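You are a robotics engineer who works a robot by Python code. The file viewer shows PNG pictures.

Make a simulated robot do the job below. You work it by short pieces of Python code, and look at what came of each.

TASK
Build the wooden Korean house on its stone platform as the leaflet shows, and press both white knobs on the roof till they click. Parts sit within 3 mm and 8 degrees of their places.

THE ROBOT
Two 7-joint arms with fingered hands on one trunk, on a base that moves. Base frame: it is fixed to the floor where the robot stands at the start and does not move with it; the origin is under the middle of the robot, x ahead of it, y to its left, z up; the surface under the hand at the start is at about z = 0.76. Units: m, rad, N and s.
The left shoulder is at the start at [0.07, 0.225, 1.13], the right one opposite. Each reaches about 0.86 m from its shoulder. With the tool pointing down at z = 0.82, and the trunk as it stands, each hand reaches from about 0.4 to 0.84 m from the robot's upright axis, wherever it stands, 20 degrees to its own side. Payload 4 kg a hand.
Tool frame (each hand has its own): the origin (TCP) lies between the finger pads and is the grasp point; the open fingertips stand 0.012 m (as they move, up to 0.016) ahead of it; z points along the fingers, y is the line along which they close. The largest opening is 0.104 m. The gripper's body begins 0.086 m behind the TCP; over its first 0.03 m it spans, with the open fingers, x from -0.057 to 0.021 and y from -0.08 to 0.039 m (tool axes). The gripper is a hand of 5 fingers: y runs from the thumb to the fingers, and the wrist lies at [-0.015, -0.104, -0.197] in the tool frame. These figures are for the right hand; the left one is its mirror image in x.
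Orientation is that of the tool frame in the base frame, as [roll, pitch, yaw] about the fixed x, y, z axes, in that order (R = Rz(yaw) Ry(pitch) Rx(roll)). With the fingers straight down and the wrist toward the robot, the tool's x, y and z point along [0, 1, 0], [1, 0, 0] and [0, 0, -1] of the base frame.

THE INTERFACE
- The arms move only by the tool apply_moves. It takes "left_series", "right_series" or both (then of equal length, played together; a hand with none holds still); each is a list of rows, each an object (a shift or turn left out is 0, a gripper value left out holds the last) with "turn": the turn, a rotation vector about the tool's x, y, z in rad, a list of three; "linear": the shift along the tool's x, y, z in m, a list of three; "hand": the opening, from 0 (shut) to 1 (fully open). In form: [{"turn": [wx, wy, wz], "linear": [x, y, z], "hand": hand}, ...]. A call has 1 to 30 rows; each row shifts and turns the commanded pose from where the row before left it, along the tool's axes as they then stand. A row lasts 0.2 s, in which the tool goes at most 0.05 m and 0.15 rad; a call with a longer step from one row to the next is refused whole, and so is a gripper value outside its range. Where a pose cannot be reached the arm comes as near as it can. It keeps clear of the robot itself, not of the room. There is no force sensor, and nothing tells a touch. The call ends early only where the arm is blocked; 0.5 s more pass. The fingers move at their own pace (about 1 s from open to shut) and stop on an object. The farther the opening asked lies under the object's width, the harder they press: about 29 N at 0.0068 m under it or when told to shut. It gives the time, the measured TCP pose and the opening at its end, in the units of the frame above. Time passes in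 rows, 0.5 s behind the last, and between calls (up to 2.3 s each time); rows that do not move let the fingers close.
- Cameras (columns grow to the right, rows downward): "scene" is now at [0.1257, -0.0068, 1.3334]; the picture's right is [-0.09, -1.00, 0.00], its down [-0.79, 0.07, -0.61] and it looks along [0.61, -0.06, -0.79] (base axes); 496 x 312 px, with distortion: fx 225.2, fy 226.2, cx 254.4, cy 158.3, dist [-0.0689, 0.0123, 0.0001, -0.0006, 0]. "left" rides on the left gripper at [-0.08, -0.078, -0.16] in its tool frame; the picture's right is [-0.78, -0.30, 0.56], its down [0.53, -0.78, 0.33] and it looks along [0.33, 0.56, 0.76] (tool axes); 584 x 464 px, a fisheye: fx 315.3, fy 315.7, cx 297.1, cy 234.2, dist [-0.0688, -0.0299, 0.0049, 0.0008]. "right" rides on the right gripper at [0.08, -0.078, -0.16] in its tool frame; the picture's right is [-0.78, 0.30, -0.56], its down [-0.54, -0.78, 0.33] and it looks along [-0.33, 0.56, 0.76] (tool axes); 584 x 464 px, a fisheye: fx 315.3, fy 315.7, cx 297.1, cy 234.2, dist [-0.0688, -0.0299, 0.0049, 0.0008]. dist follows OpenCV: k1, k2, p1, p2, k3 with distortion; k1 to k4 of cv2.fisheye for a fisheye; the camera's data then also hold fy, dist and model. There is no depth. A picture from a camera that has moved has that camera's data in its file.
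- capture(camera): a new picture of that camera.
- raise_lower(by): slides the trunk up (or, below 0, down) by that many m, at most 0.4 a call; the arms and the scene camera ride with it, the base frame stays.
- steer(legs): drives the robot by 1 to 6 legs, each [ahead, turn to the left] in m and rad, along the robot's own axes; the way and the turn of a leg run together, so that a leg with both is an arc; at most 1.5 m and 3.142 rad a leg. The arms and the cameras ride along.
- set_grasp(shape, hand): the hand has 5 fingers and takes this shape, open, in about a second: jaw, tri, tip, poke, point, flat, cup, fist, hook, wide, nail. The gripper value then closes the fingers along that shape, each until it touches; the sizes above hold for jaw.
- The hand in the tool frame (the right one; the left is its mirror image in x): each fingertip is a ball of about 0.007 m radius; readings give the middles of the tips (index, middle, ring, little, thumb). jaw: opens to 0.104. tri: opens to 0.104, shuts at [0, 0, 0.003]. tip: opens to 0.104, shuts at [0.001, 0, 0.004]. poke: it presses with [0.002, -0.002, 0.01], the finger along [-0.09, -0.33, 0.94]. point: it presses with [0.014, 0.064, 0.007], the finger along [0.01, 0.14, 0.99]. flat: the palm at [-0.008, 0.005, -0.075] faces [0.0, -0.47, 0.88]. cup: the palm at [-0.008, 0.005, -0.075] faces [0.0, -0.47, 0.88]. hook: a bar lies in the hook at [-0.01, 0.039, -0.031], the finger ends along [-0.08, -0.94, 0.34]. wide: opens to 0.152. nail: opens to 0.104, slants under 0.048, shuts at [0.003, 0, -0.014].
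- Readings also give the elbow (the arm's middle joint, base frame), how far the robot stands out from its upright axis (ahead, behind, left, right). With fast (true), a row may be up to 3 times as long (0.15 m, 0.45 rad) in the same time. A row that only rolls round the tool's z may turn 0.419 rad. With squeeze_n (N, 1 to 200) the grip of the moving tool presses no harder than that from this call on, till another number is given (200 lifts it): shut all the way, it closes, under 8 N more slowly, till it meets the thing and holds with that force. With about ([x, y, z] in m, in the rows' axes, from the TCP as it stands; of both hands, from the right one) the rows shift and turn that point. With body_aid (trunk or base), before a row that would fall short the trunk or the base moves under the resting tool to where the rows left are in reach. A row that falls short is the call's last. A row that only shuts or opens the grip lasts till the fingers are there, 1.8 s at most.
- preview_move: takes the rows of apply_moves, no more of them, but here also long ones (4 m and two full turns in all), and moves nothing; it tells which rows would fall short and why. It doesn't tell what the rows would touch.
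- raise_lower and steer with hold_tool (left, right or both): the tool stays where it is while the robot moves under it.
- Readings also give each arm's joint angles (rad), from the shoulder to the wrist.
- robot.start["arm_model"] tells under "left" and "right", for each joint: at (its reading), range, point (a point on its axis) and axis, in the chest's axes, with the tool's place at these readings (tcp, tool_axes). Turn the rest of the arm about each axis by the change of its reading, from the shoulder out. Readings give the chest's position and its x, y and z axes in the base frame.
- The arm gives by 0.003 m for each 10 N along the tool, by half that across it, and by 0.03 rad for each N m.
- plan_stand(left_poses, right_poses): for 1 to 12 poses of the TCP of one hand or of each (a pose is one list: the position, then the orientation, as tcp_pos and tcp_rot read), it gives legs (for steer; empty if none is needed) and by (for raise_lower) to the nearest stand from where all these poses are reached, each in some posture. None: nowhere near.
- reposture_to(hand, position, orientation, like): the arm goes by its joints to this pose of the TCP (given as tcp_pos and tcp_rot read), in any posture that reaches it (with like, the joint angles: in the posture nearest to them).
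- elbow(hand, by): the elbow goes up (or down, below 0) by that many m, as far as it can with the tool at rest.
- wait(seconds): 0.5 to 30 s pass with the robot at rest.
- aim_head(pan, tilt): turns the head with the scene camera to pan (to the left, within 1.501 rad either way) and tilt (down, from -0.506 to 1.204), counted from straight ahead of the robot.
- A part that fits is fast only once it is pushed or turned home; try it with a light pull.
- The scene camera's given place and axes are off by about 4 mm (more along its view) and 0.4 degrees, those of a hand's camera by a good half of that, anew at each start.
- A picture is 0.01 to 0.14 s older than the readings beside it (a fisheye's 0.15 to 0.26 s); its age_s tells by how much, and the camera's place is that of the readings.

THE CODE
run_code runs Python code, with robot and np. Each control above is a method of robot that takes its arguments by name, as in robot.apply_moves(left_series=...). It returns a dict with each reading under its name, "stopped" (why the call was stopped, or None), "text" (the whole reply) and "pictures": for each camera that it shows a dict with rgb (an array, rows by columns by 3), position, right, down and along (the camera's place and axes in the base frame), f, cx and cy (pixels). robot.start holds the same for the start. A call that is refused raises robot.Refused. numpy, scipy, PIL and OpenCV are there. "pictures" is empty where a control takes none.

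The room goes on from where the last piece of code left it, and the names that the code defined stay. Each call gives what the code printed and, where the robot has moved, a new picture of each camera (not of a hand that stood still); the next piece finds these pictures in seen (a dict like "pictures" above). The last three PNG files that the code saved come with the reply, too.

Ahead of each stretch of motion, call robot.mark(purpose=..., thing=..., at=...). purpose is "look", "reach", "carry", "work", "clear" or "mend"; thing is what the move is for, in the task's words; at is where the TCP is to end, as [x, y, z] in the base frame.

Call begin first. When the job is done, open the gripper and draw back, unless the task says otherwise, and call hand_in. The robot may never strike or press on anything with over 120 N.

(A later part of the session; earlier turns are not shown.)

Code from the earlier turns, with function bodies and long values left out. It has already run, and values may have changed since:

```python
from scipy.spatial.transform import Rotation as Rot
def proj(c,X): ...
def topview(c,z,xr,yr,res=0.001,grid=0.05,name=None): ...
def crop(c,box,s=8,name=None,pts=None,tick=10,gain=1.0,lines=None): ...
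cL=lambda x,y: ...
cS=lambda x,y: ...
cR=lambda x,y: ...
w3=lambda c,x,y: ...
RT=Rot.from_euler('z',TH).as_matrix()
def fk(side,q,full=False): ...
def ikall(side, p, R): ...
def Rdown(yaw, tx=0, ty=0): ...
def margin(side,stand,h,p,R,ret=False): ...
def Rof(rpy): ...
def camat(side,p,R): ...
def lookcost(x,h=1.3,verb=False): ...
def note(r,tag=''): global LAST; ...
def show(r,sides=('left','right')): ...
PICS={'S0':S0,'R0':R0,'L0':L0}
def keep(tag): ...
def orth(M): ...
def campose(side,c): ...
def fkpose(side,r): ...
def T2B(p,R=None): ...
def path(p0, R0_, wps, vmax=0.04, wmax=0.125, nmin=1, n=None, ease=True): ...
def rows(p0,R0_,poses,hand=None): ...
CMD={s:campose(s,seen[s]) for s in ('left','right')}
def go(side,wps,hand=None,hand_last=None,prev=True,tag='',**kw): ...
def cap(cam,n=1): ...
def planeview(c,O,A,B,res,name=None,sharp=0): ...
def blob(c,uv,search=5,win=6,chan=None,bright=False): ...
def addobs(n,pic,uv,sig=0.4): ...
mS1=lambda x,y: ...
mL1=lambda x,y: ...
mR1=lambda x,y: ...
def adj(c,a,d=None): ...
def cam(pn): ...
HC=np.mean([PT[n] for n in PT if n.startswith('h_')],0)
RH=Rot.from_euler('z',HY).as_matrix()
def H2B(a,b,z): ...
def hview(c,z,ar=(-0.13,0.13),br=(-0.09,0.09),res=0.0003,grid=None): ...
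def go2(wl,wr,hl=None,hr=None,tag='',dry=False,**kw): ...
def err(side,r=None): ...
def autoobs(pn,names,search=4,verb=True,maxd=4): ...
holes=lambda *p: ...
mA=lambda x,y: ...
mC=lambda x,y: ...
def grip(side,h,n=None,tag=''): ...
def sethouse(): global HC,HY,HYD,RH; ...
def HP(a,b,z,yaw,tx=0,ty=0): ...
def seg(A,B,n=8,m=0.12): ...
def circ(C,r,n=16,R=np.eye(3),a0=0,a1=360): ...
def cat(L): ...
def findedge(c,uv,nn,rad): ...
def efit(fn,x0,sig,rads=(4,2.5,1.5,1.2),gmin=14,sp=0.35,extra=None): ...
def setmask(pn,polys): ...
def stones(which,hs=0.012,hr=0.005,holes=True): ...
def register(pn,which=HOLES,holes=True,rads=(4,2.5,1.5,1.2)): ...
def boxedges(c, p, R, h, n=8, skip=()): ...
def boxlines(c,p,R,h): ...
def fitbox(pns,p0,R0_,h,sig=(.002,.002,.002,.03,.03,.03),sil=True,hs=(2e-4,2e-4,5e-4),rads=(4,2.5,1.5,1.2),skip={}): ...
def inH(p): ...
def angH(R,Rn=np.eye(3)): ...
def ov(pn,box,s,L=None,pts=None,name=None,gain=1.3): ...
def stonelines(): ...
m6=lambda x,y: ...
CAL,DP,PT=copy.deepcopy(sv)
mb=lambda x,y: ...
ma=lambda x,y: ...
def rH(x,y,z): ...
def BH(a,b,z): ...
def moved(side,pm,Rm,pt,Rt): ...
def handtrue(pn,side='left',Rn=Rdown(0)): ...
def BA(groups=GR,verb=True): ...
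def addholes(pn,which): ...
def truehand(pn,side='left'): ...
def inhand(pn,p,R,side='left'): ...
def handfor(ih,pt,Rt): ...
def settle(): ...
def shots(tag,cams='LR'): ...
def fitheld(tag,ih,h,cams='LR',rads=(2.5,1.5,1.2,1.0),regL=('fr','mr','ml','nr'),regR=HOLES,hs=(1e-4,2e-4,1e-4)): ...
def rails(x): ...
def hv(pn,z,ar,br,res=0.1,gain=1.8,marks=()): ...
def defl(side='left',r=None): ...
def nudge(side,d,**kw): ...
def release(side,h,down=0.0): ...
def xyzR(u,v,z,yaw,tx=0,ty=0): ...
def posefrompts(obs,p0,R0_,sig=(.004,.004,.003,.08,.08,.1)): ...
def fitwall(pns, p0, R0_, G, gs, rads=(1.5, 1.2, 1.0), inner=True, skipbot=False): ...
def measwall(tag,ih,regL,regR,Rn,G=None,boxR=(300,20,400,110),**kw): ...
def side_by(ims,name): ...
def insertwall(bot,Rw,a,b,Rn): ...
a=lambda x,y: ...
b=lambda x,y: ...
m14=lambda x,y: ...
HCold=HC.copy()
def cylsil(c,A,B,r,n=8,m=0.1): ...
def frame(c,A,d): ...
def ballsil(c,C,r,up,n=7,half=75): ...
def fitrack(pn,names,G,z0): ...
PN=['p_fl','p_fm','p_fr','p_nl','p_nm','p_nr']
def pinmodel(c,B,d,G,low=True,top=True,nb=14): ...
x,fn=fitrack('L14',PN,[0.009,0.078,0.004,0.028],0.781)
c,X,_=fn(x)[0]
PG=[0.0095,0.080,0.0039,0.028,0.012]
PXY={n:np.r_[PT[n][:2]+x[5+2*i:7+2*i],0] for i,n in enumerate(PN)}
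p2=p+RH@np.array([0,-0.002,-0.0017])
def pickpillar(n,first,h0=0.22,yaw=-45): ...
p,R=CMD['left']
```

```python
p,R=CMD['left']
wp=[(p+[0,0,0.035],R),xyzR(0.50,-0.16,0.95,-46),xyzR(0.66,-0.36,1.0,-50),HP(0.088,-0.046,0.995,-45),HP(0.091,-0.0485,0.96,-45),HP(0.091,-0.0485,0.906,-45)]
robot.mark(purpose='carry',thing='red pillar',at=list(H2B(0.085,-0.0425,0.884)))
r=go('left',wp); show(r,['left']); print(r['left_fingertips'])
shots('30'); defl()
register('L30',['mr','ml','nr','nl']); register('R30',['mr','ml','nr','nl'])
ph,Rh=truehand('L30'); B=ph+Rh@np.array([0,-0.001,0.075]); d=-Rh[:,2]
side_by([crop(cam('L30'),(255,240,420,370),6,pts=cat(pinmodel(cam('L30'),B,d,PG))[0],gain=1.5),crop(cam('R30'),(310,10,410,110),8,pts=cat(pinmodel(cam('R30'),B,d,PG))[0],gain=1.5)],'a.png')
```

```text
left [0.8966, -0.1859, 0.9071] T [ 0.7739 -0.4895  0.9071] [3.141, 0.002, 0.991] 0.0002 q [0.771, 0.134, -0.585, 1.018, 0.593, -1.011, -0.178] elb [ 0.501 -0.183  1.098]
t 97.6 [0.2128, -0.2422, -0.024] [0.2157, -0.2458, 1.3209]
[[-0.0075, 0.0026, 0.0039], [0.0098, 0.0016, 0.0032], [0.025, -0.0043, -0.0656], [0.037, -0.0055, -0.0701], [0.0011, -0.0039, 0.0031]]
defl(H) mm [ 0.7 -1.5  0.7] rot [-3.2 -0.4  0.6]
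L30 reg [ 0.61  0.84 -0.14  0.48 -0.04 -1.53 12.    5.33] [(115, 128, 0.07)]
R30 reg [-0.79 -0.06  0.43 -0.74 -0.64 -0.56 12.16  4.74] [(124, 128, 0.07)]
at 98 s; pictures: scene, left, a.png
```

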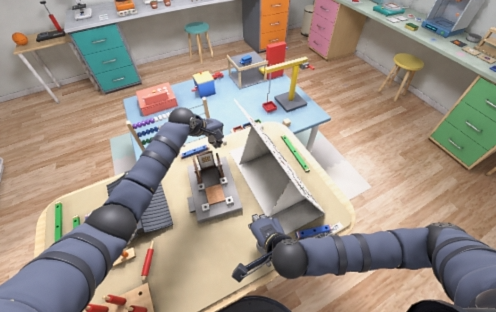

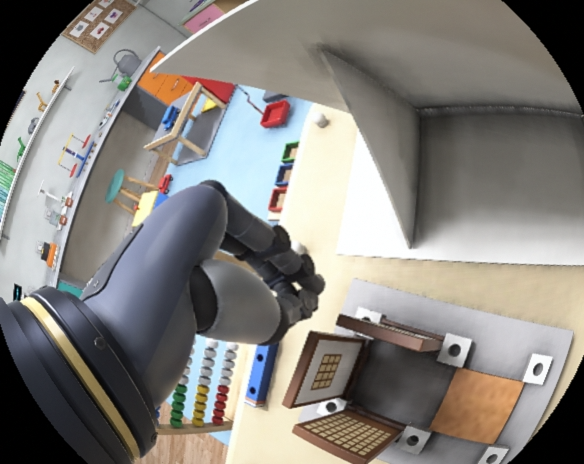

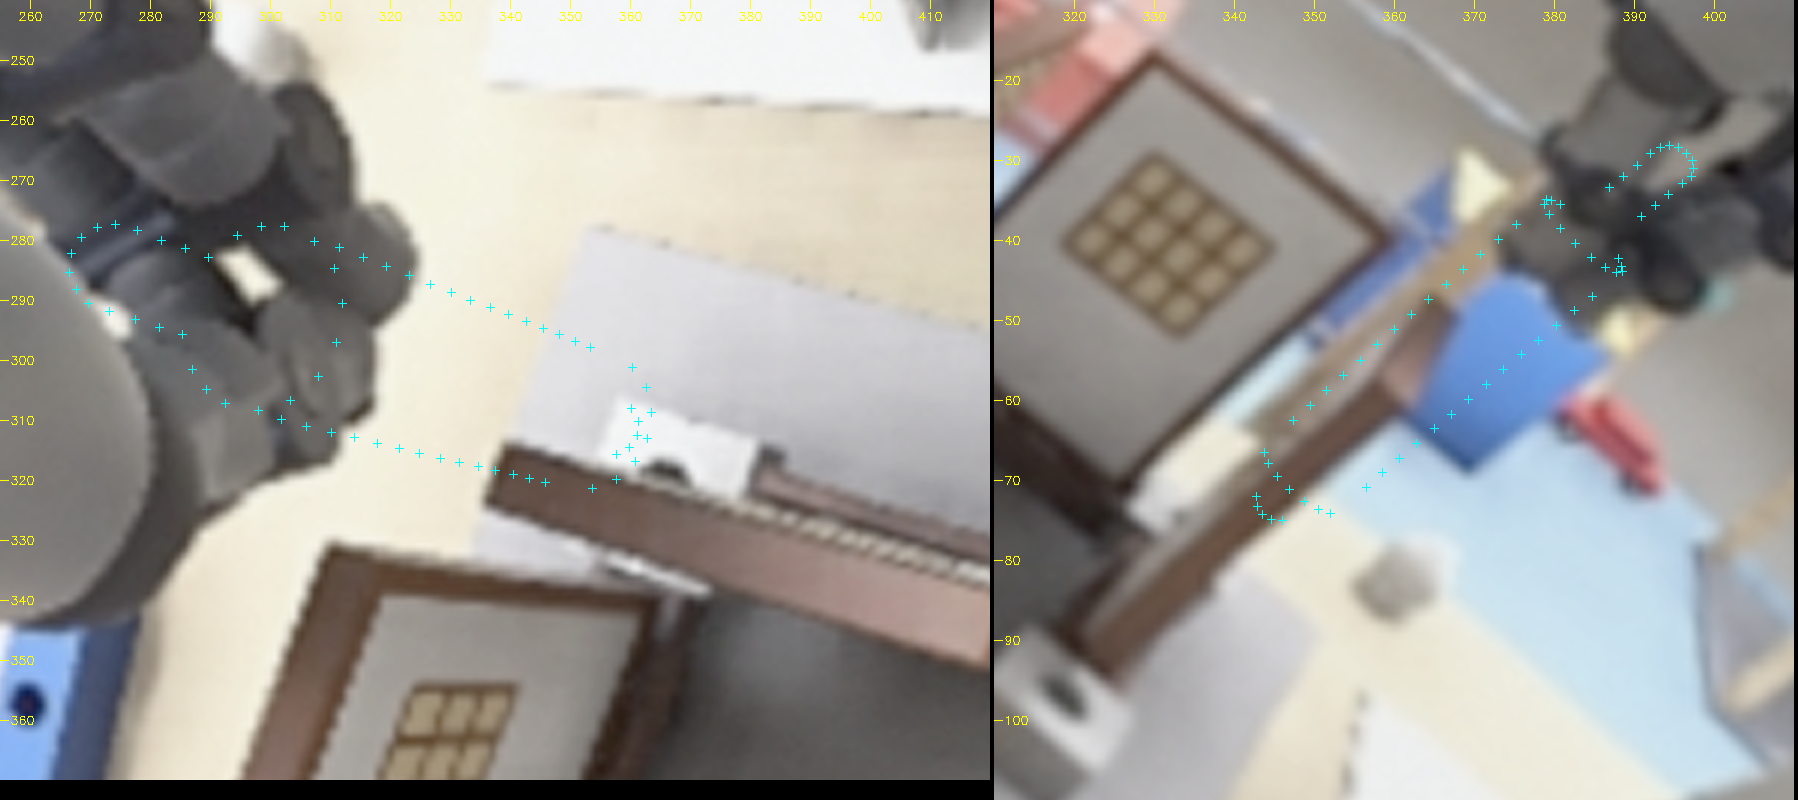

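```python
PICS['S30']=cap('scene',3)
crop(cam('S30'),(70,220,190,312),10,'a.png')
crop(cam('R30'),(0,0,200,200),6,'b.png')
topview(cam('S30'),0.777,(0.3,0.68),(-0.1,0.3),0.0004,name='c.png')
```

```text
at 98 s; pictures: a.png, b.png, c.png
```

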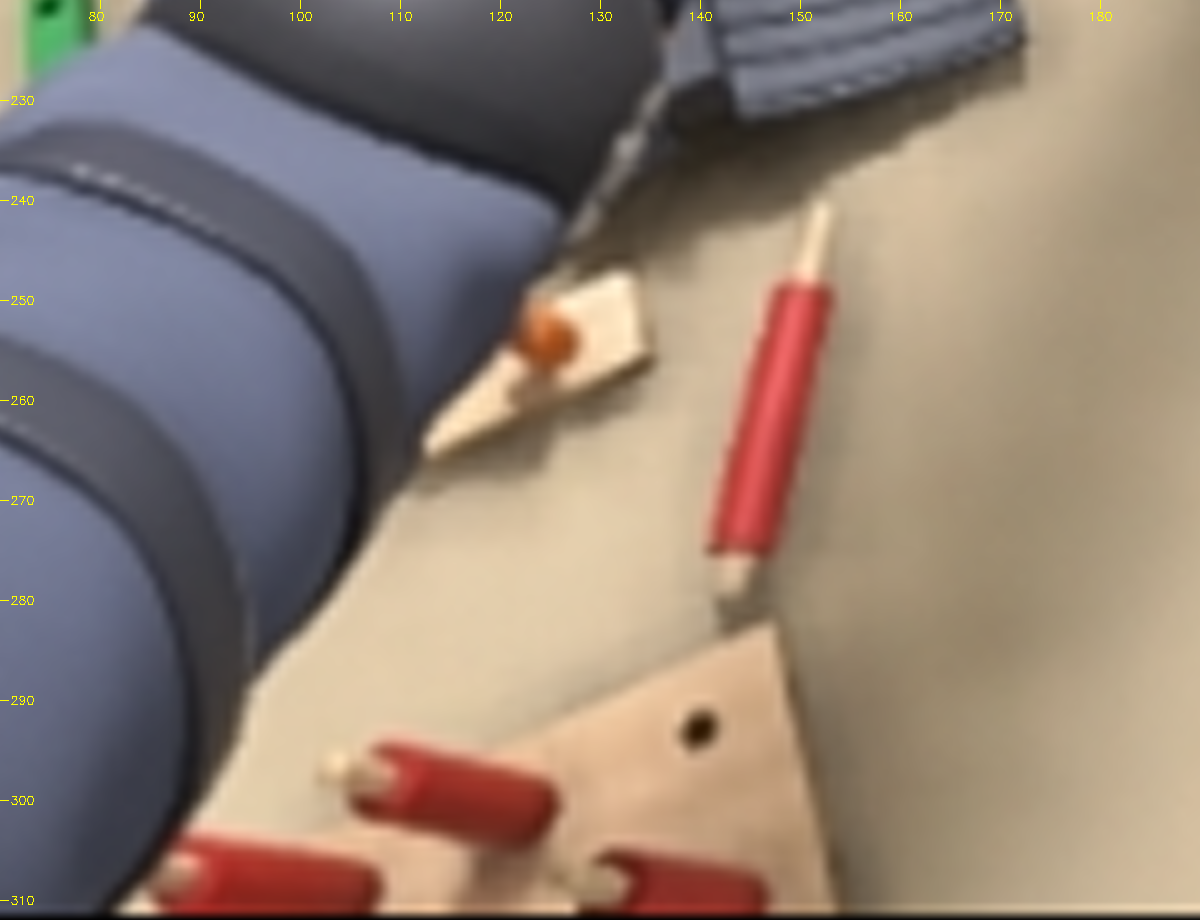

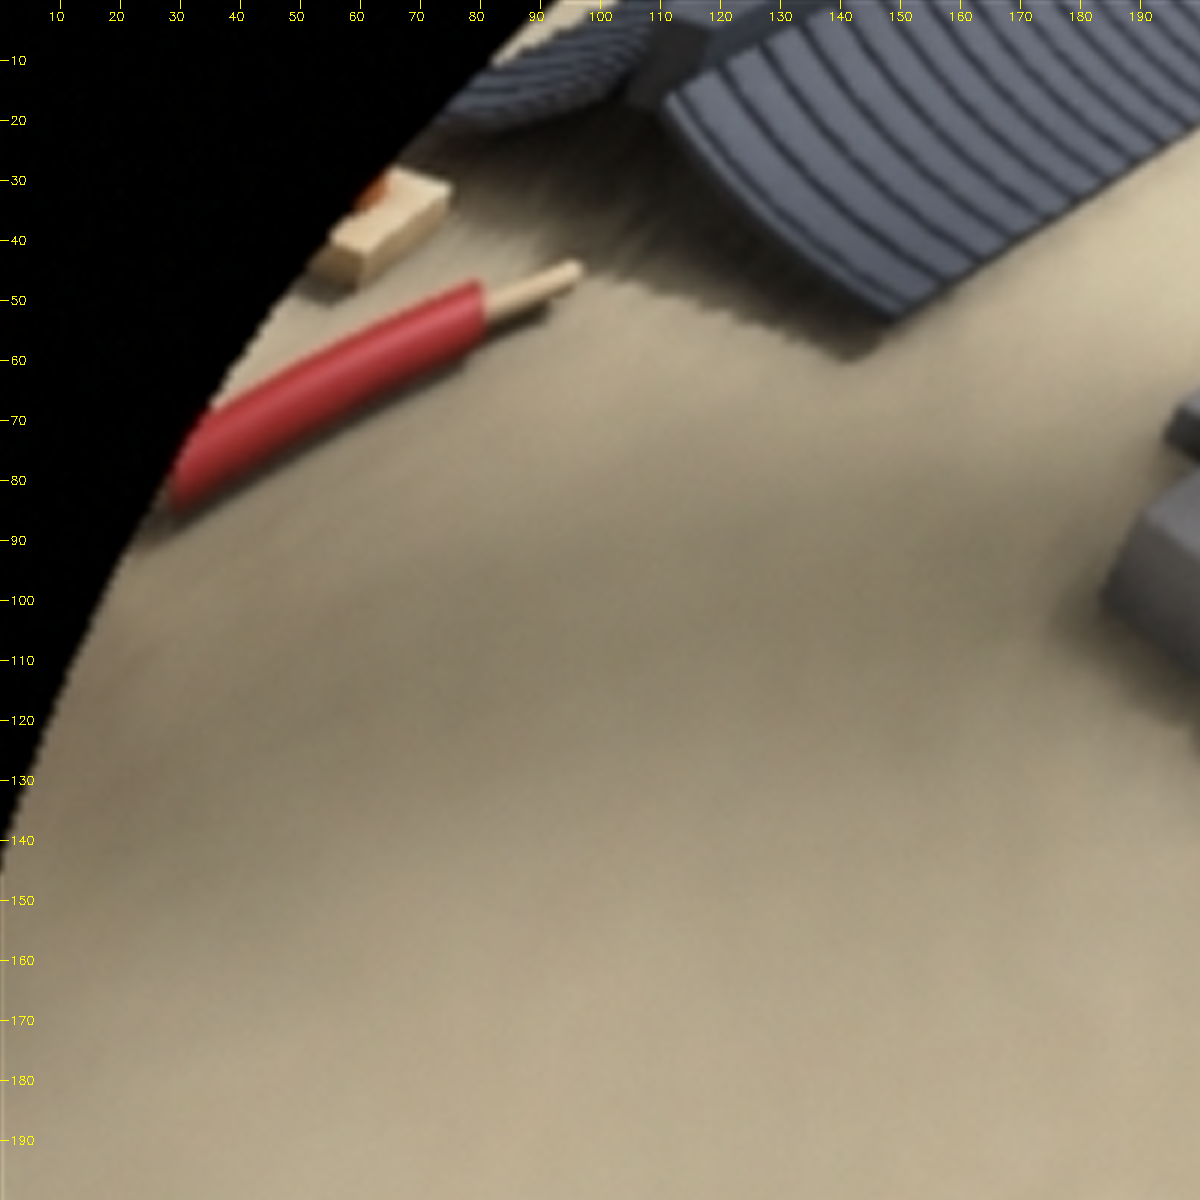

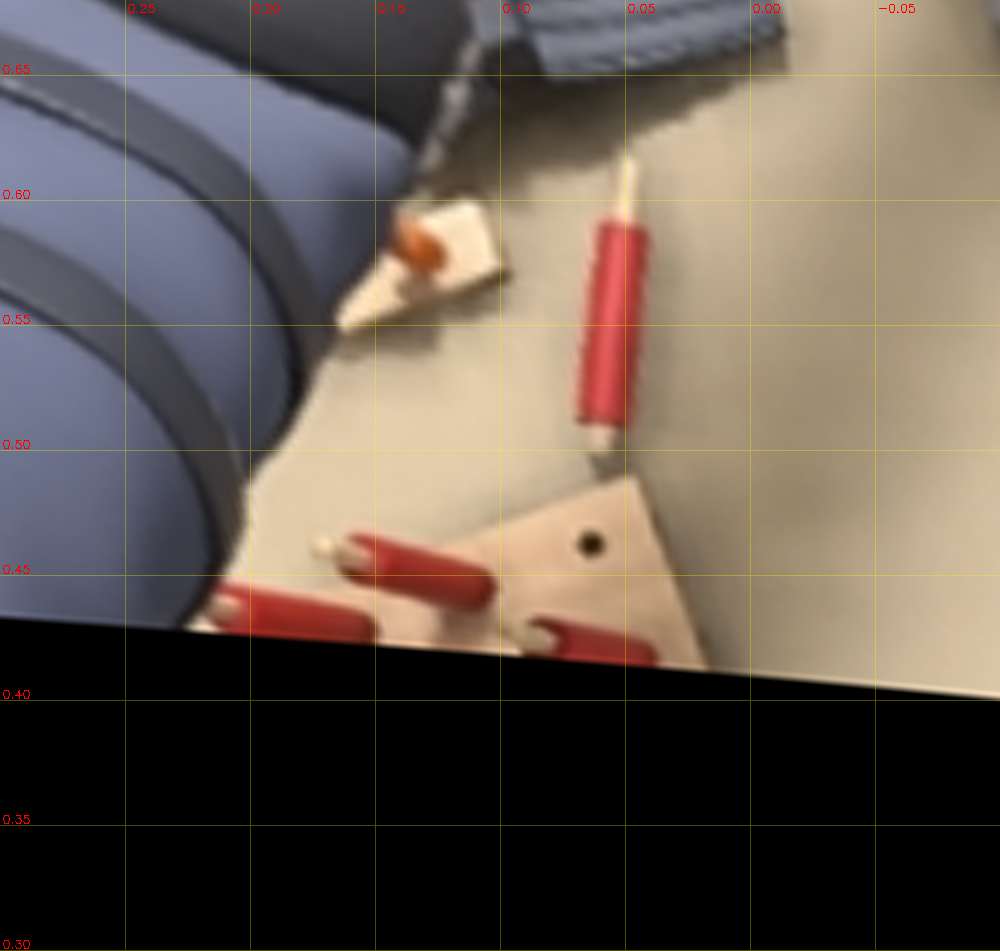

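```python
def pickpillar(n,first,h0=0.22,yaw=-45,z=0.855,F=5,hg=0.07,off=(0,0,0)):
    pg=PXY[n]+[0,0,z]+RT@np.array(off); Rg=RT@Rdown(yaw)
    wp=first+[(pg+[0,0,0.085],Rg),(pg+[0,0,0.05],Rg),(pg+[0,0,0.02],Rg)]
    robot.mark(purpose='reach',thing='red pillar',at=list(pg))
    ps=path(*CMD['left'],wp); ps+= [(pg+[0,0,0.006],Rg),(pg,Rg)]
    rw=rows(*CMD['left'],ps,[h0,h0]+[0.32]*(len(ps)-2))
    pv=robot.preview_move(left_series=rw)
    if 'every row is in reach' not in pv['text']: print(pv['text']); return None
    r=note(robot.apply_moves(left_series=rw)); CMD['left']=ps[-1]; d=defl()
    if r['stopped'] or np.abs(d).max()>3.5: return None
    return grip('left',hg,F)
p,R=CMD['left']
r=pickpillar('p_fm',[(p+[0,0,0.03],R),xyzR(0.62,-0.27,0.96,-50)],h0=0.0,off=(0,-0.001,0))
r=settle(); print(r['left_opening'],r['left_fingertips'],r['time'])
PICS['L31']=cap('left'); crop(PICS['L31'],(240,190,440,400),5,'a.png',gain=1.4)
```

```text
defl(H) mm [ 0.8  0.6 -0.2] rot [-2.6 -0.1  1.1]
open 0.0137 [[-0.0084, 0.014, 0.0033], [0.0091, 0.014, 0.0035], [0.025, -0.0073, -0.0597], [0.0361, -0.0084, -0.0662], [-0.0003, -0.0125, 0.0027]]
0.0138 [[-0.0084, 0.014, 0.0033], [0.0094, 0.0145, 0.0044], [0.0258, -0.0073, -0.0627], [0.0356, -0.0073, -0.0679], [-0.0003, -0.0125, 0.0027]] 104.0
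at 104 s; pictures: scene, left, a.png
```

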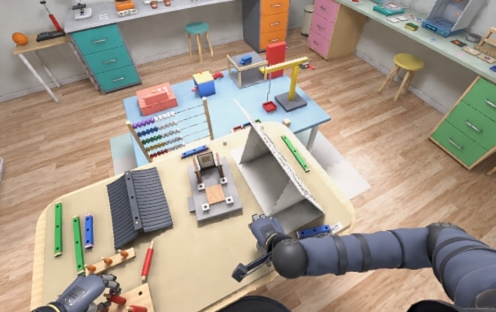

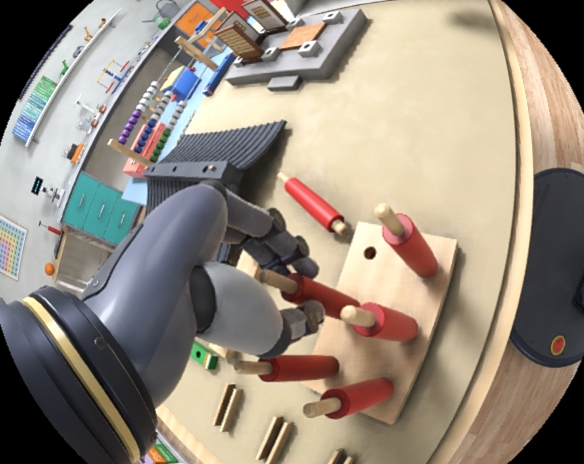

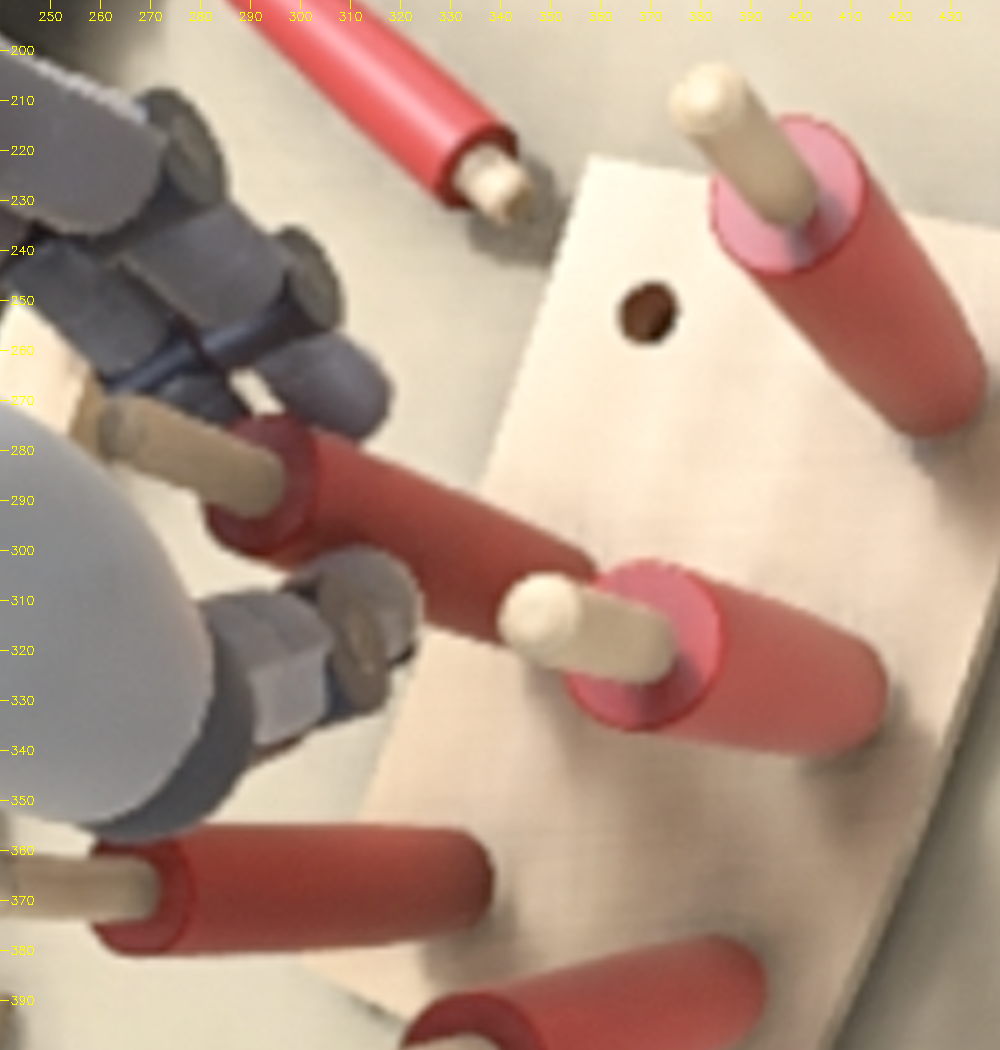

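```python
robot.mark(purpose='carry',thing='red pillar',at=list(H2B(0.085,-0.0425,0.884)))
r=nudge('left',[0,0,28],vmax=0.012); print(r['left_opening'],r['left_fingertips'])
shots('32','L'); print(LAST['left_opening'],LAST['left_fingertips'])
side_by([crop(PICS[k],(250,240,390,360),6,gain=1.4) for k in ('L31','L32')],'a.png')
```

```text
0.0138 [[-0.0084, 0.014, 0.0033], [0.0094, 0.0145, 0.0044], [0.0252, -0.0065, -0.0637], [0.0362, -0.006, -0.0695], [-0.0003, -0.0125, 0.0027]]
0.0138 [[-0.0084, 0.014, 0.0033], [0.0094, 0.0145, 0.0044], [0.0252, -0.0065, -0.0637], [0.0362, -0.006, -0.0695], [-0.0003, -0.0125, 0.0027]]
at 106 s; pictures: scene, left, a.png
```

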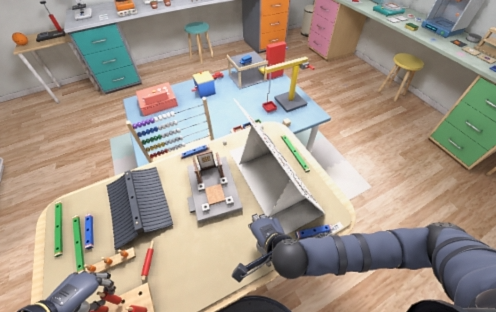

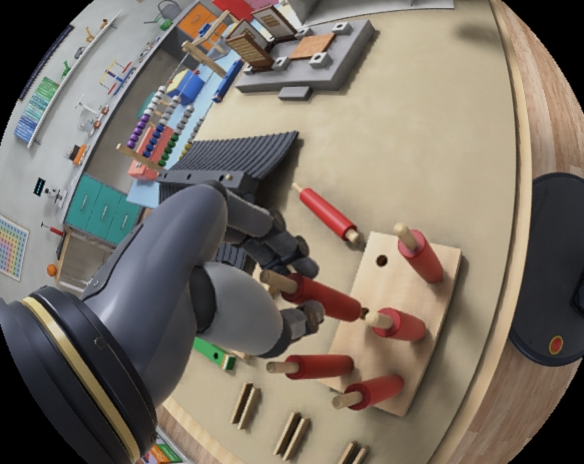

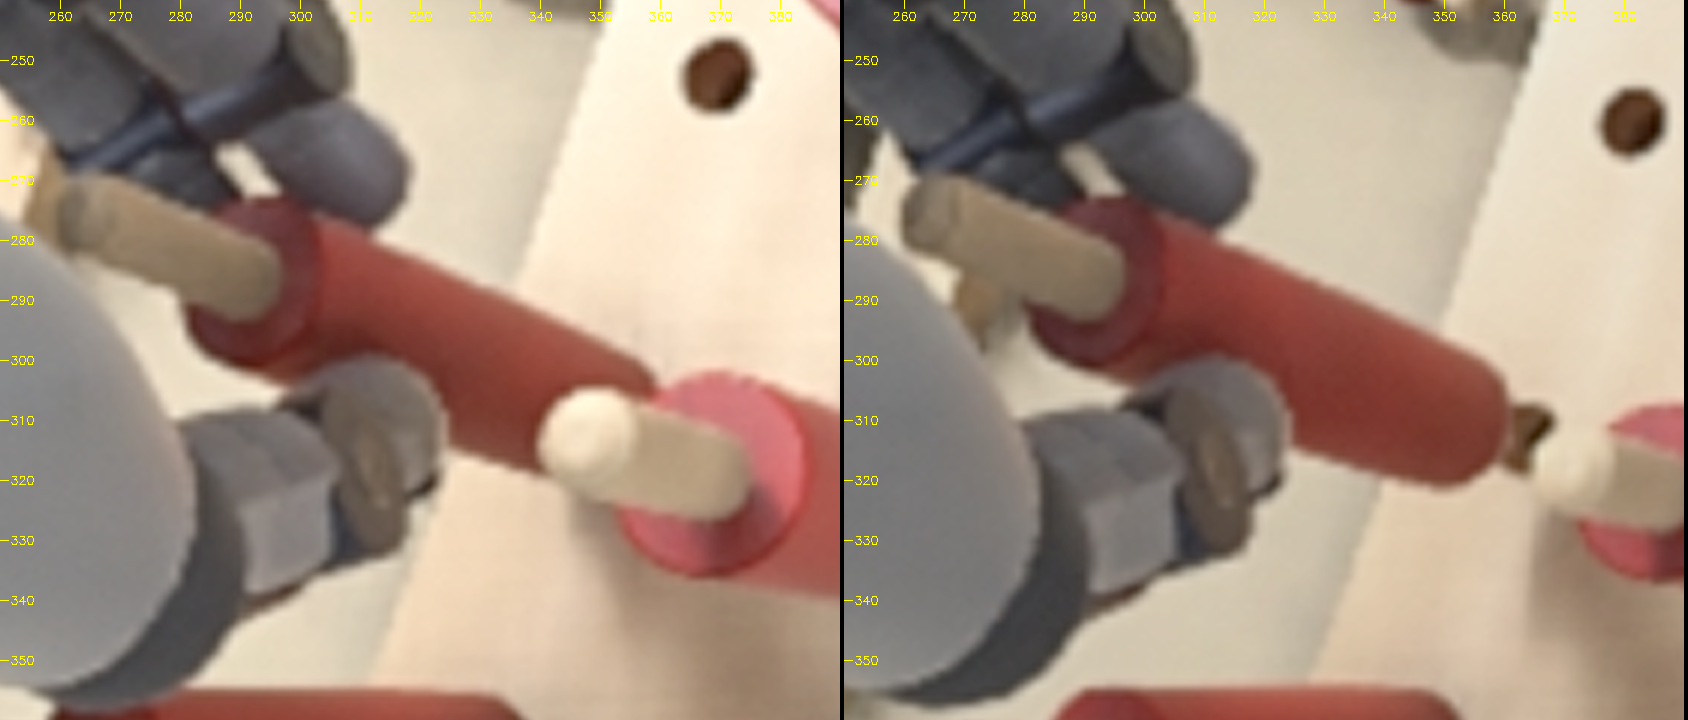

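```python
p,R=CMD['left']
wp=[xyzR(0.49,-0.11,0.95,-46),xyzR(0.66,-0.36,1.0,-50),HP(0.086,-0.044,0.995,-45),HP(0.089,-0.0465,0.96,-45),HP(0.089,-0.0465,0.903,-45)]
r=go('left',wp,vmax=0.033); print(r['left_opening'],r['left_fingertips'])
def fitpin(pns,B0,d0,G,gs=(2e-4,3e-4,1e-4,3e-4,1e-3),rads=(4,2.5,1.5,1.2),sig=(.002,.002,.001,.04,.04),low=True,nb=14):
    cs=[cam(p) for p in pns]; F=frame(cs[0],B0,d0); L0_=G[1]
    def pose(x):
        d=Rot.from_rotvec(F[:,:2]@x[3:5]).apply(d0); return B0+x[:3]+d0*L0_*0.5-d*L0_*0.5,d
    def fn(x):
        B,d=pose(x); return [(c,)+cat(pinmodel(c,B,d,x[5:],low=low and p[0]!='L',nb=nb)) for c,p in zip(cs,pns)]
    x,sd,info=efit(fn,np.r_[np.zeros(5),G],np.r_[sig,gs],rads); print('fit',np.round(x*1e3,1),'sd',np.round(sd[:5]*1e3,1),info)
    return pose(x)+(x[5:],)
LMASK=[[(0,464),(0,290),(120,220),(205,178),(240,192),(288,215),(312,245),(320,265),(313,277),(290,268),(262,266),(258,285),(280,305),(305,297),(322,303),(325,320),(312,335),(270,358),(200,345),(160,420),(160,464)]]
def showpin(tag,B,d,G,boxR,boxL=(255,245,405,355),name='a.png'):
    side_by([crop(cam('L'+tag),boxL,6,pts=cat(pinmodel(cam('L'+tag),B,d,G))[0],gain=1.5),crop(cam('R'+tag),boxR,7,pts=cat(pinmodel(cam('R'+tag),B,d,G))[0],gain=1.5)],name)
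def autobox(pn,X,m=14):
    uv=proj(cam(pn),X); lo=np.maximum(uv.min(0)-m,0); hi=np.minimum(uv.max(0)+m,[584,464]); return (lo[0],lo[1],hi[0],hi[1])
def measpin(tag,ihp,regL,regR,G=None,shoot=True,**kw):
    G=PG if G is None else G
    if shoot: shots(tag); defl(); print('open',LAST['left_opening'])
    register('L'+tag,regL); register('R'+tag,regR)
    ph,Rh=truehand('L'+tag); B0=ph+Rh@ihp[0]; d0=Rh@ihp[1]
    B,d,g=fitpin(['L'+tag,'R'+tag],B0,d0,G,**kw); tip=B-d*(G[4]-0.004)
    print('pred B',inH(B0),'B',inH(B),'tipball',inH(tip),'top',inH(B+d*G[1]),'tilt',np.round(np.degrees(RH.T@d)[:2],1))
    showpin(tag,B,d,g,autobox('R'+tag,[B-d*0.02,B+d*(G[1]+G[3])]))
    return B,d,(Rh.T@(B-ph),Rh.T@d)
IHP=(np.array([0,-0.0005,0.074]),np.array([0,0.04,-1.])/np.hypot(0.04,1))
B,d,ihp=measpin('33',IHP,['mr','ml','nr','nl'],['mr','ml','nr','nl'])
```

```text
0.013 [[-0.0087, 0.0139, 0.004], [0.0094, 0.0145, 0.0044], [0.0245, -0.0052, -0.0636], [0.0362, -0.006, -0.0695], [-0.0003, -0.0125, 0.0027]]
defl(H) mm [ 0.8  1.4 -1.2] rot [-0.4 -1.8 -2.4]
open 0.013
L33 reg [ 0.31  0.44  1.03  0.54 -0.04  0.38 11.99  5.31] [(122, 128, 0.06)]
R33 reg [-0.76 -0.08  0.39 -0.79 -0.47 -0.46 12.16  4.74] [(124, 128, 0.09)]
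fit [ 1.3  0.5  1.6 11.8  8.4  9.5 80.   3.9 27.8 12. ] sd [0.3 0.1 0.3 1.6 5. ] [(44, 63, 0.31), (49, 68, 0.18)]
pred B [ 88.9 -45.6  19.8] B [ 90.5 -45.9  21.4] tipball [ 90.4 -45.7  13.4] top [ 91.9 -47.2 101.4] tilt [ 1.  -0.9]
at 111 s; pictures: scene, left, a.png
```

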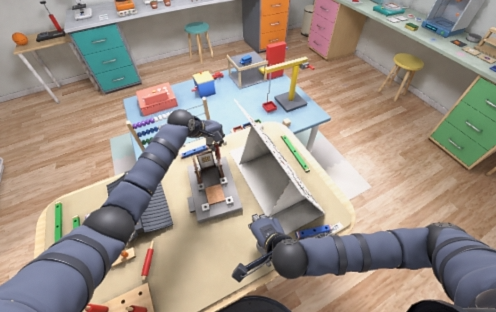

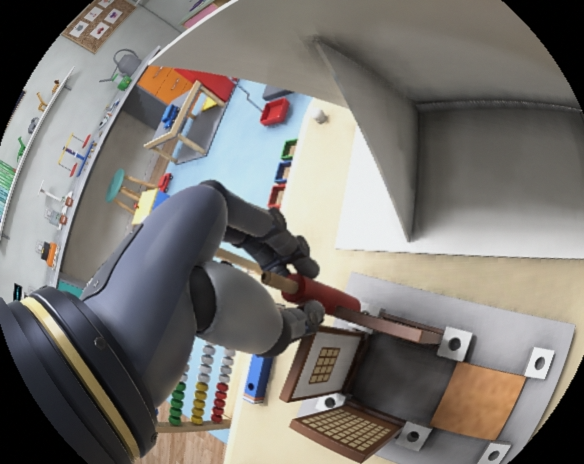

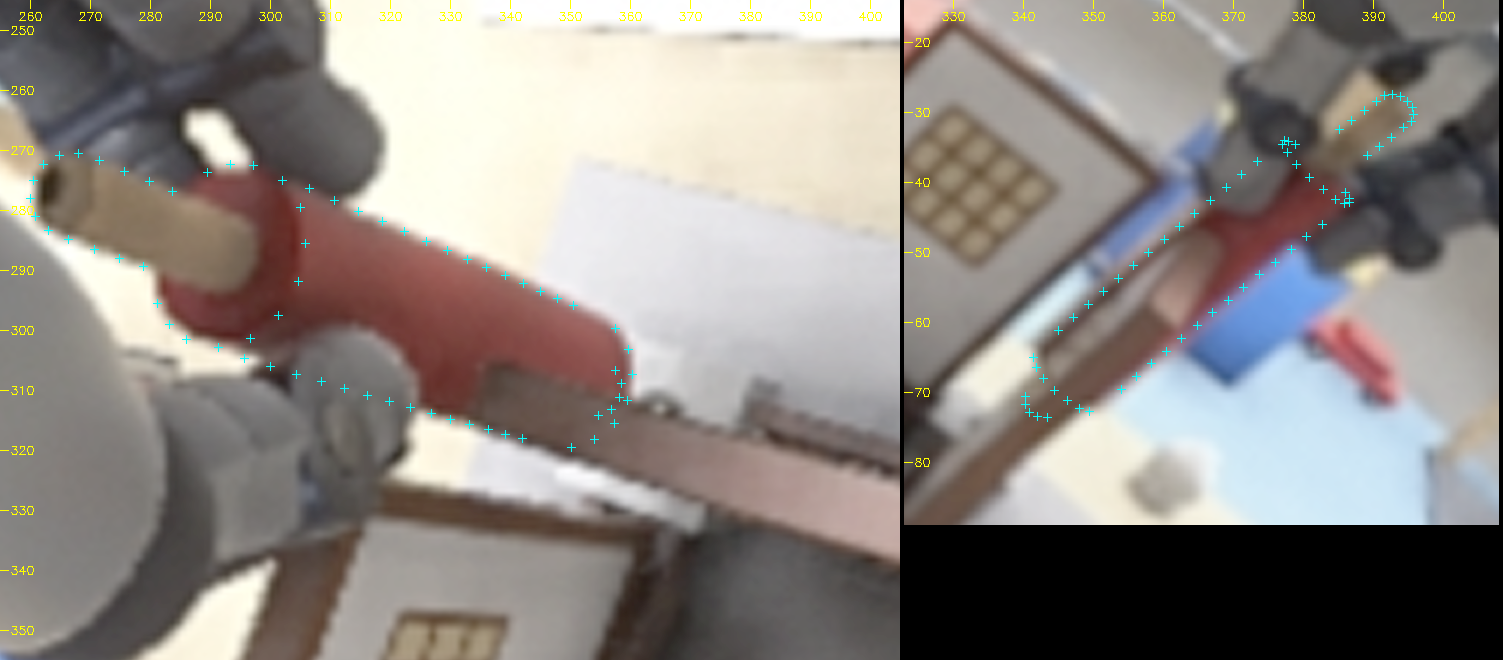

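```python
def Rto(d):
    ax=np.cross(d,[0,0,1.]); return Rot.from_rotvec(ax/max(np.linalg.norm(ax),1e-9)*np.arccos(np.clip(d[2],-1,1))).as_matrix()
def pinto(B,d,a,b,z,side='left'): return moved(side,B,np.eye(3),BH(a,b,z),Rto(d))
def insertpin(B,d,a,b,zs=(16,5),side='left'):
    w1=pinto(B,d,a,b,zs[0],side); w2=pinto(B,d,a,b,zs[1],side)
    ps=path(*CMD[side],[w1],vmax=0.006,wmax=0.04,nmin=2)+[w1]+path(*w1,[w2],vmax=0.004)
    r=note(robot.apply_moves(**{side+'_series':rows(*CMD[side],ps)})); CMD[side]=ps[-1]; return defl(side)
dd=insertpin(B+RH@np.array([0.0003,0,-0.0007]),d,85,-42.5)
B,d,ihp2=measpin('34',ihp,['mr','ml','nr','nl'],['mr','ml','nr','nl'],low=False,rads=(2.5,1.5,1.2))
```

```text
defl(H) mm [ 1.7 -0.3  2.3] rot [-1.1 -2.9 -2.4]
defl(H) mm [ 1.5 -0.2  2.4] rot [-1.1 -2.9 -2.4]
open 0.0134
L34 reg [ 0.54 -0.06 -0.19  0.51 -0.53 -0.02 11.99  5.32] [(113, 128, 0.07)]
R34 reg [-1.17 -0.47  0.5  -0.66 -0.88  0.   12.19  4.71] [(124, 128, 0.08)]
fit [ -0.3  -0.2   1.2 -14.8 -13.9   9.7  80.1   3.9  28.   12. ] sd [0.4 0.1 0.6 1.4 6.4] [(37, 63, 0.24), (40, 63, 0.31)]
pred B [ 83.9 -44.    8.2] B [ 83.  -43.5   9.4] tipball [ 82.9 -43.4   1.4] top [ 84.3 -44.6  89.3] tilt [ 0.9 -0.8]
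at 113 s; pictures: scene, left, a.png
```

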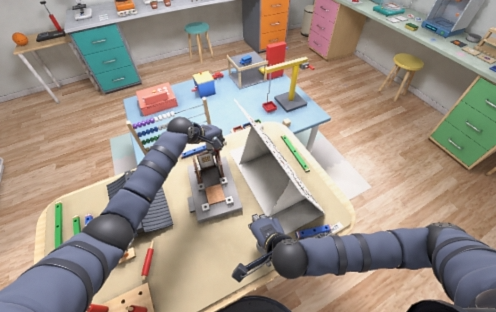

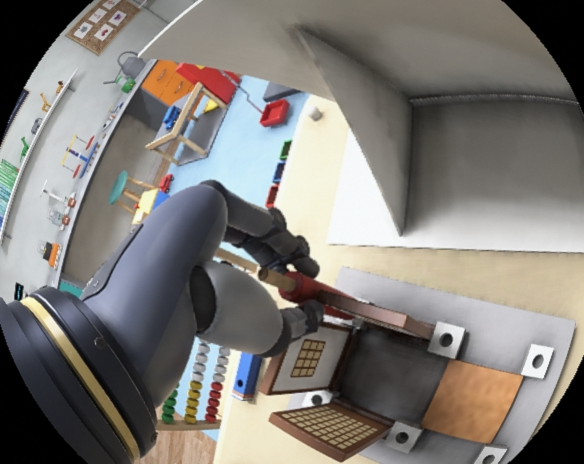

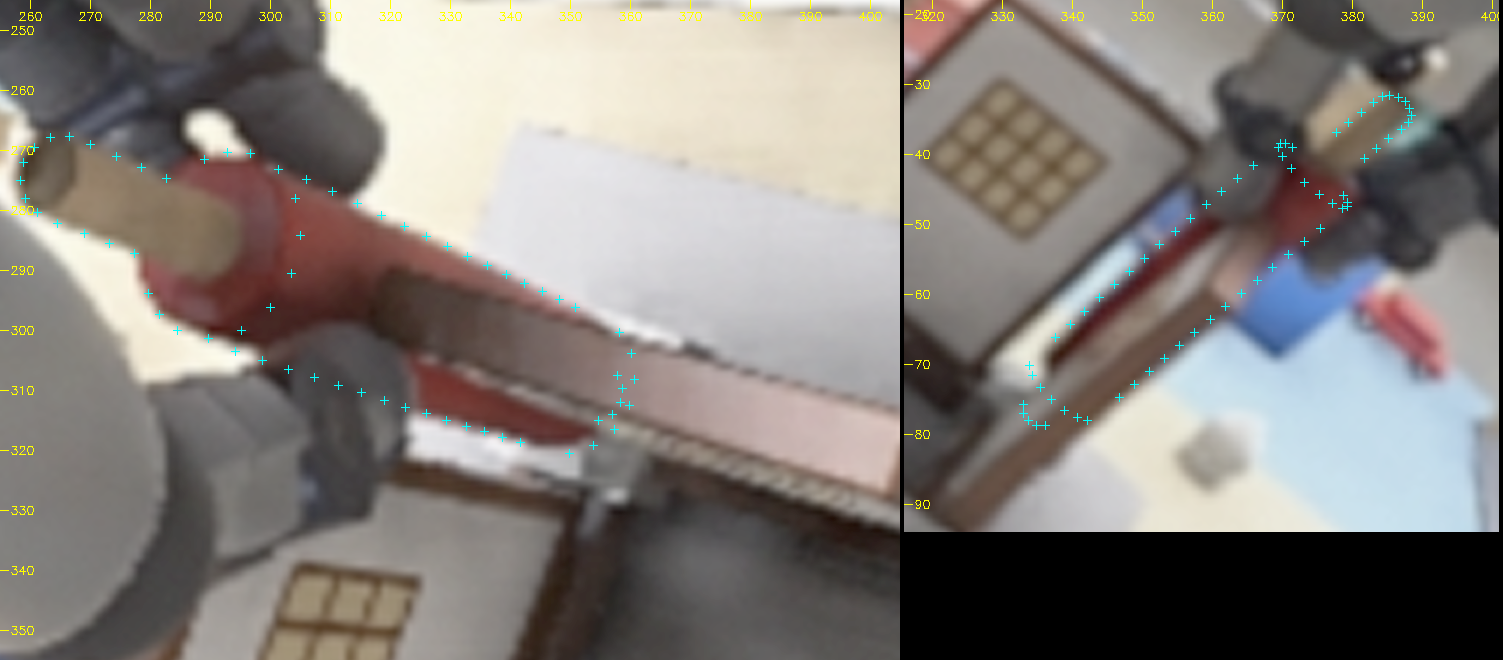

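```python
robot.mark(purpose='mend',thing='red pillar',at=list(H2B(0.085,-0.0425,0.888)))
p,R=CMD['left']; dd=RH@np.array([0.0022,0.0008,0])
ps=[(p+[0,0,0.004]+dd*0.2,R),(p+[0,0,0.008]+dd*0.6,R),(p+[0,0,0.008]+dd,R),(p+[0,0,0.006]+dd,R),(p+[0,0,0.003]+dd,R),(p+dd,R)]
note(robot.apply_moves(left_series=rows(p,R,ps))); CMD['left']=ps[-1]
B,d,ihp2=measpin('35',ihp2,['mr','ml','nr','nl'],['mr','ml','nr','nl'],low=False,rads=(2.5,1.5,1.2))
crop(cam('L32'),(285,175,375,255),12,'b.png',gain=1.2)
```

```text
defl(H) mm [-0.7  1.4 -1.2] rot [ 1.7  1.4 -1.4]
open 0.0133
L35 reg [ 0.25  0.9   0.03  0.69  0.11 -1.18 11.99  5.32] [(116, 128, 0.07)]
R35 reg [-0.78 -0.27  0.39 -0.6  -0.61 -0.62 12.14  4.75] [(123, 128, 0.07)]
fit [ 0.5 -0.4  0.1 12.3  2.5  9.6 79.9  4.  27.9 12. ] sd [0.3 0.1 0.5 1.5 5.8] [(41, 63, 0.29), (46, 63, 0.33)]
pred B [ 84.1 -41.4   6.6] B [ 84.6 -42.3   6.7] tipball [ 84.5 -42.3  -1.3] top [ 85.8 -42.7  86.7] tilt [ 0.8 -0.3]
at 115 s; pictures: scene, a.png, b.png
```

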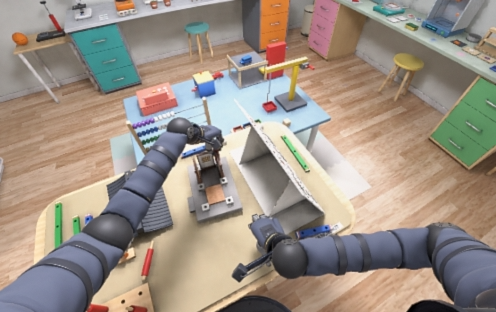

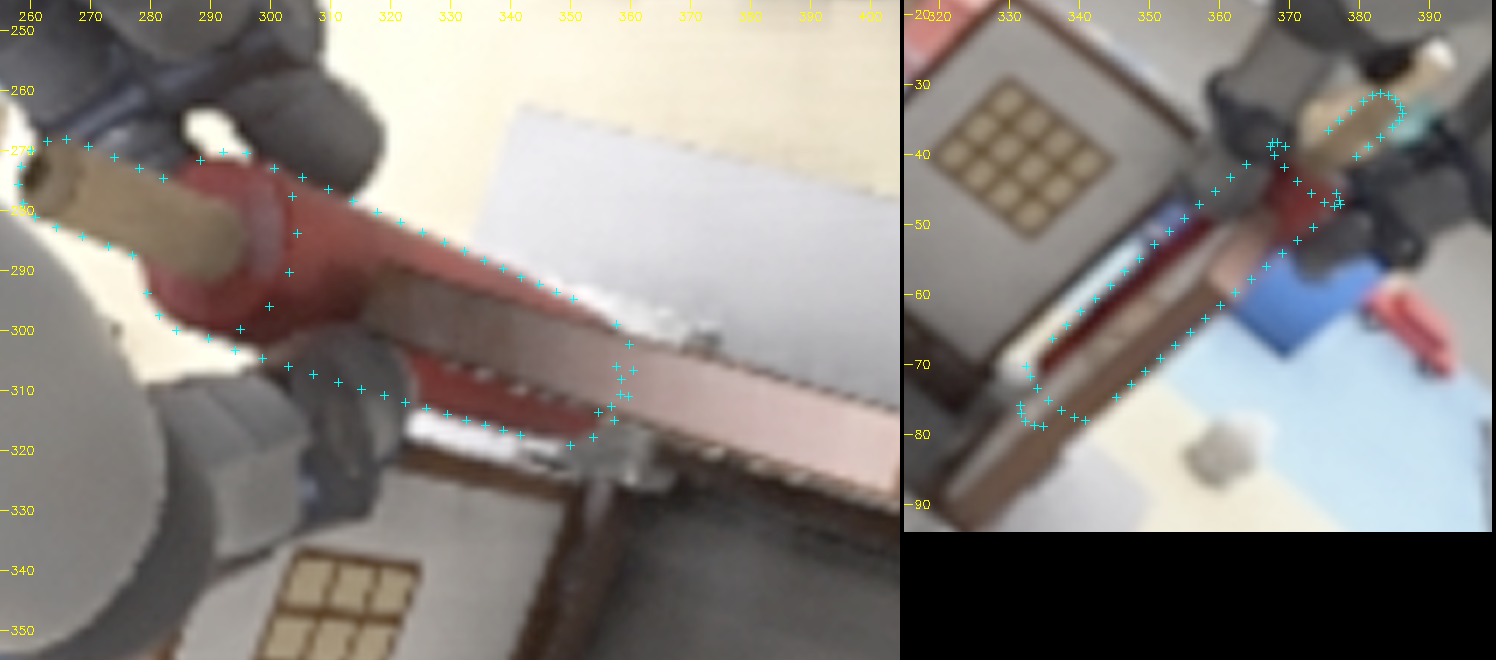

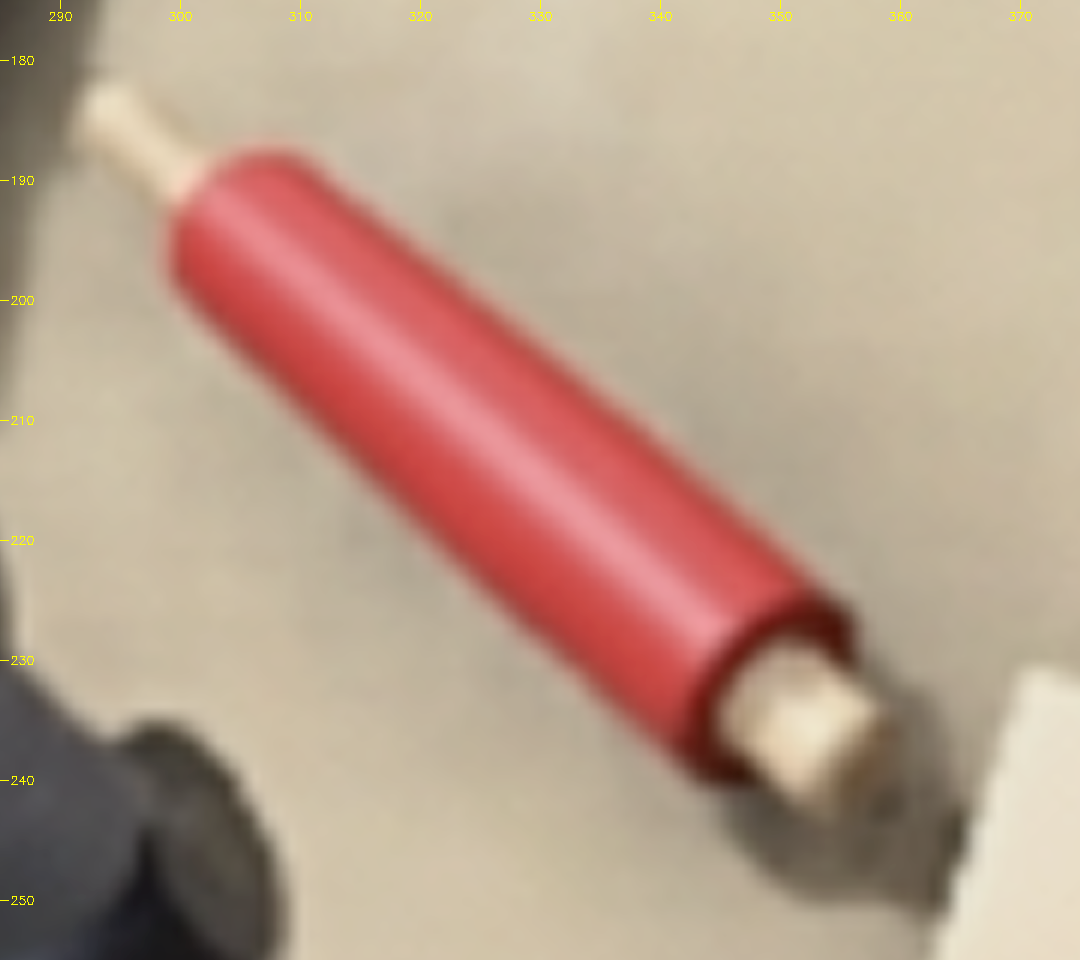

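```python
robot.mark(purpose='carry',thing='red pillar',at=list(H2B(0.085,-0.0425,0.885)))
nudge('left',[0.3,-0.3,-4],vmax=0.004); dd=defl()
if dd[2]<2:
    robot.mark(purpose='clear',thing='red pillar',at=list(H2B(0.085,-0.0425,0.94)))
    release('left',0.25)
    shots('36'); register('L36',['mr','ml','nr','nl']); register('R36',['mr','ml','nr','nl'])
    B,d,g=fitpin(['L36','R36'],BH(85,-42.5,0.5),np.array([0,0,1.]),PG,low=False,rads=(3,2,1.5,1.2)); print(inH(B),inH(B+d*0.08),LAST['left_fingertips'])
    showpin('36',B,d,g,autobox('R36',[B-d*0.02,B+d*0.108]))
```

```text
defl(H) mm [-0.3  0.3 -0.3] rot [ 1.7  1.4 -1.4]
L36 reg [-0.78  0.09  0.22  0.85  0.35 -0.16 11.99  5.34] [(111, 128, 0.08)]
R36 reg [-0.6  -0.24  0.29 -0.91 -0.69 -0.46 12.12  4.76] [(123, 128, 0.08)]
fit [-0.4 -0.5 -0.2  1.5  2.   9.4 79.9  3.9 27.7 12. ] sd [0.3 0.1 0.3 1.3 4.6] [(49, 63, 0.25), (54, 63, 0.17)]
[ 84.6 -43.    0.3] [ 84.4 -42.8  80.3] [[-0.0093, 0.0197, 0.0041], [0.0086, 0.0204, 0.0041], [0.0246, -0.0063, -0.0546], [0.0362, -0.0081, -0.062], [0.0004, -0.021, 0.0034]]
at 118 s; pictures: scene, left, a.png
```

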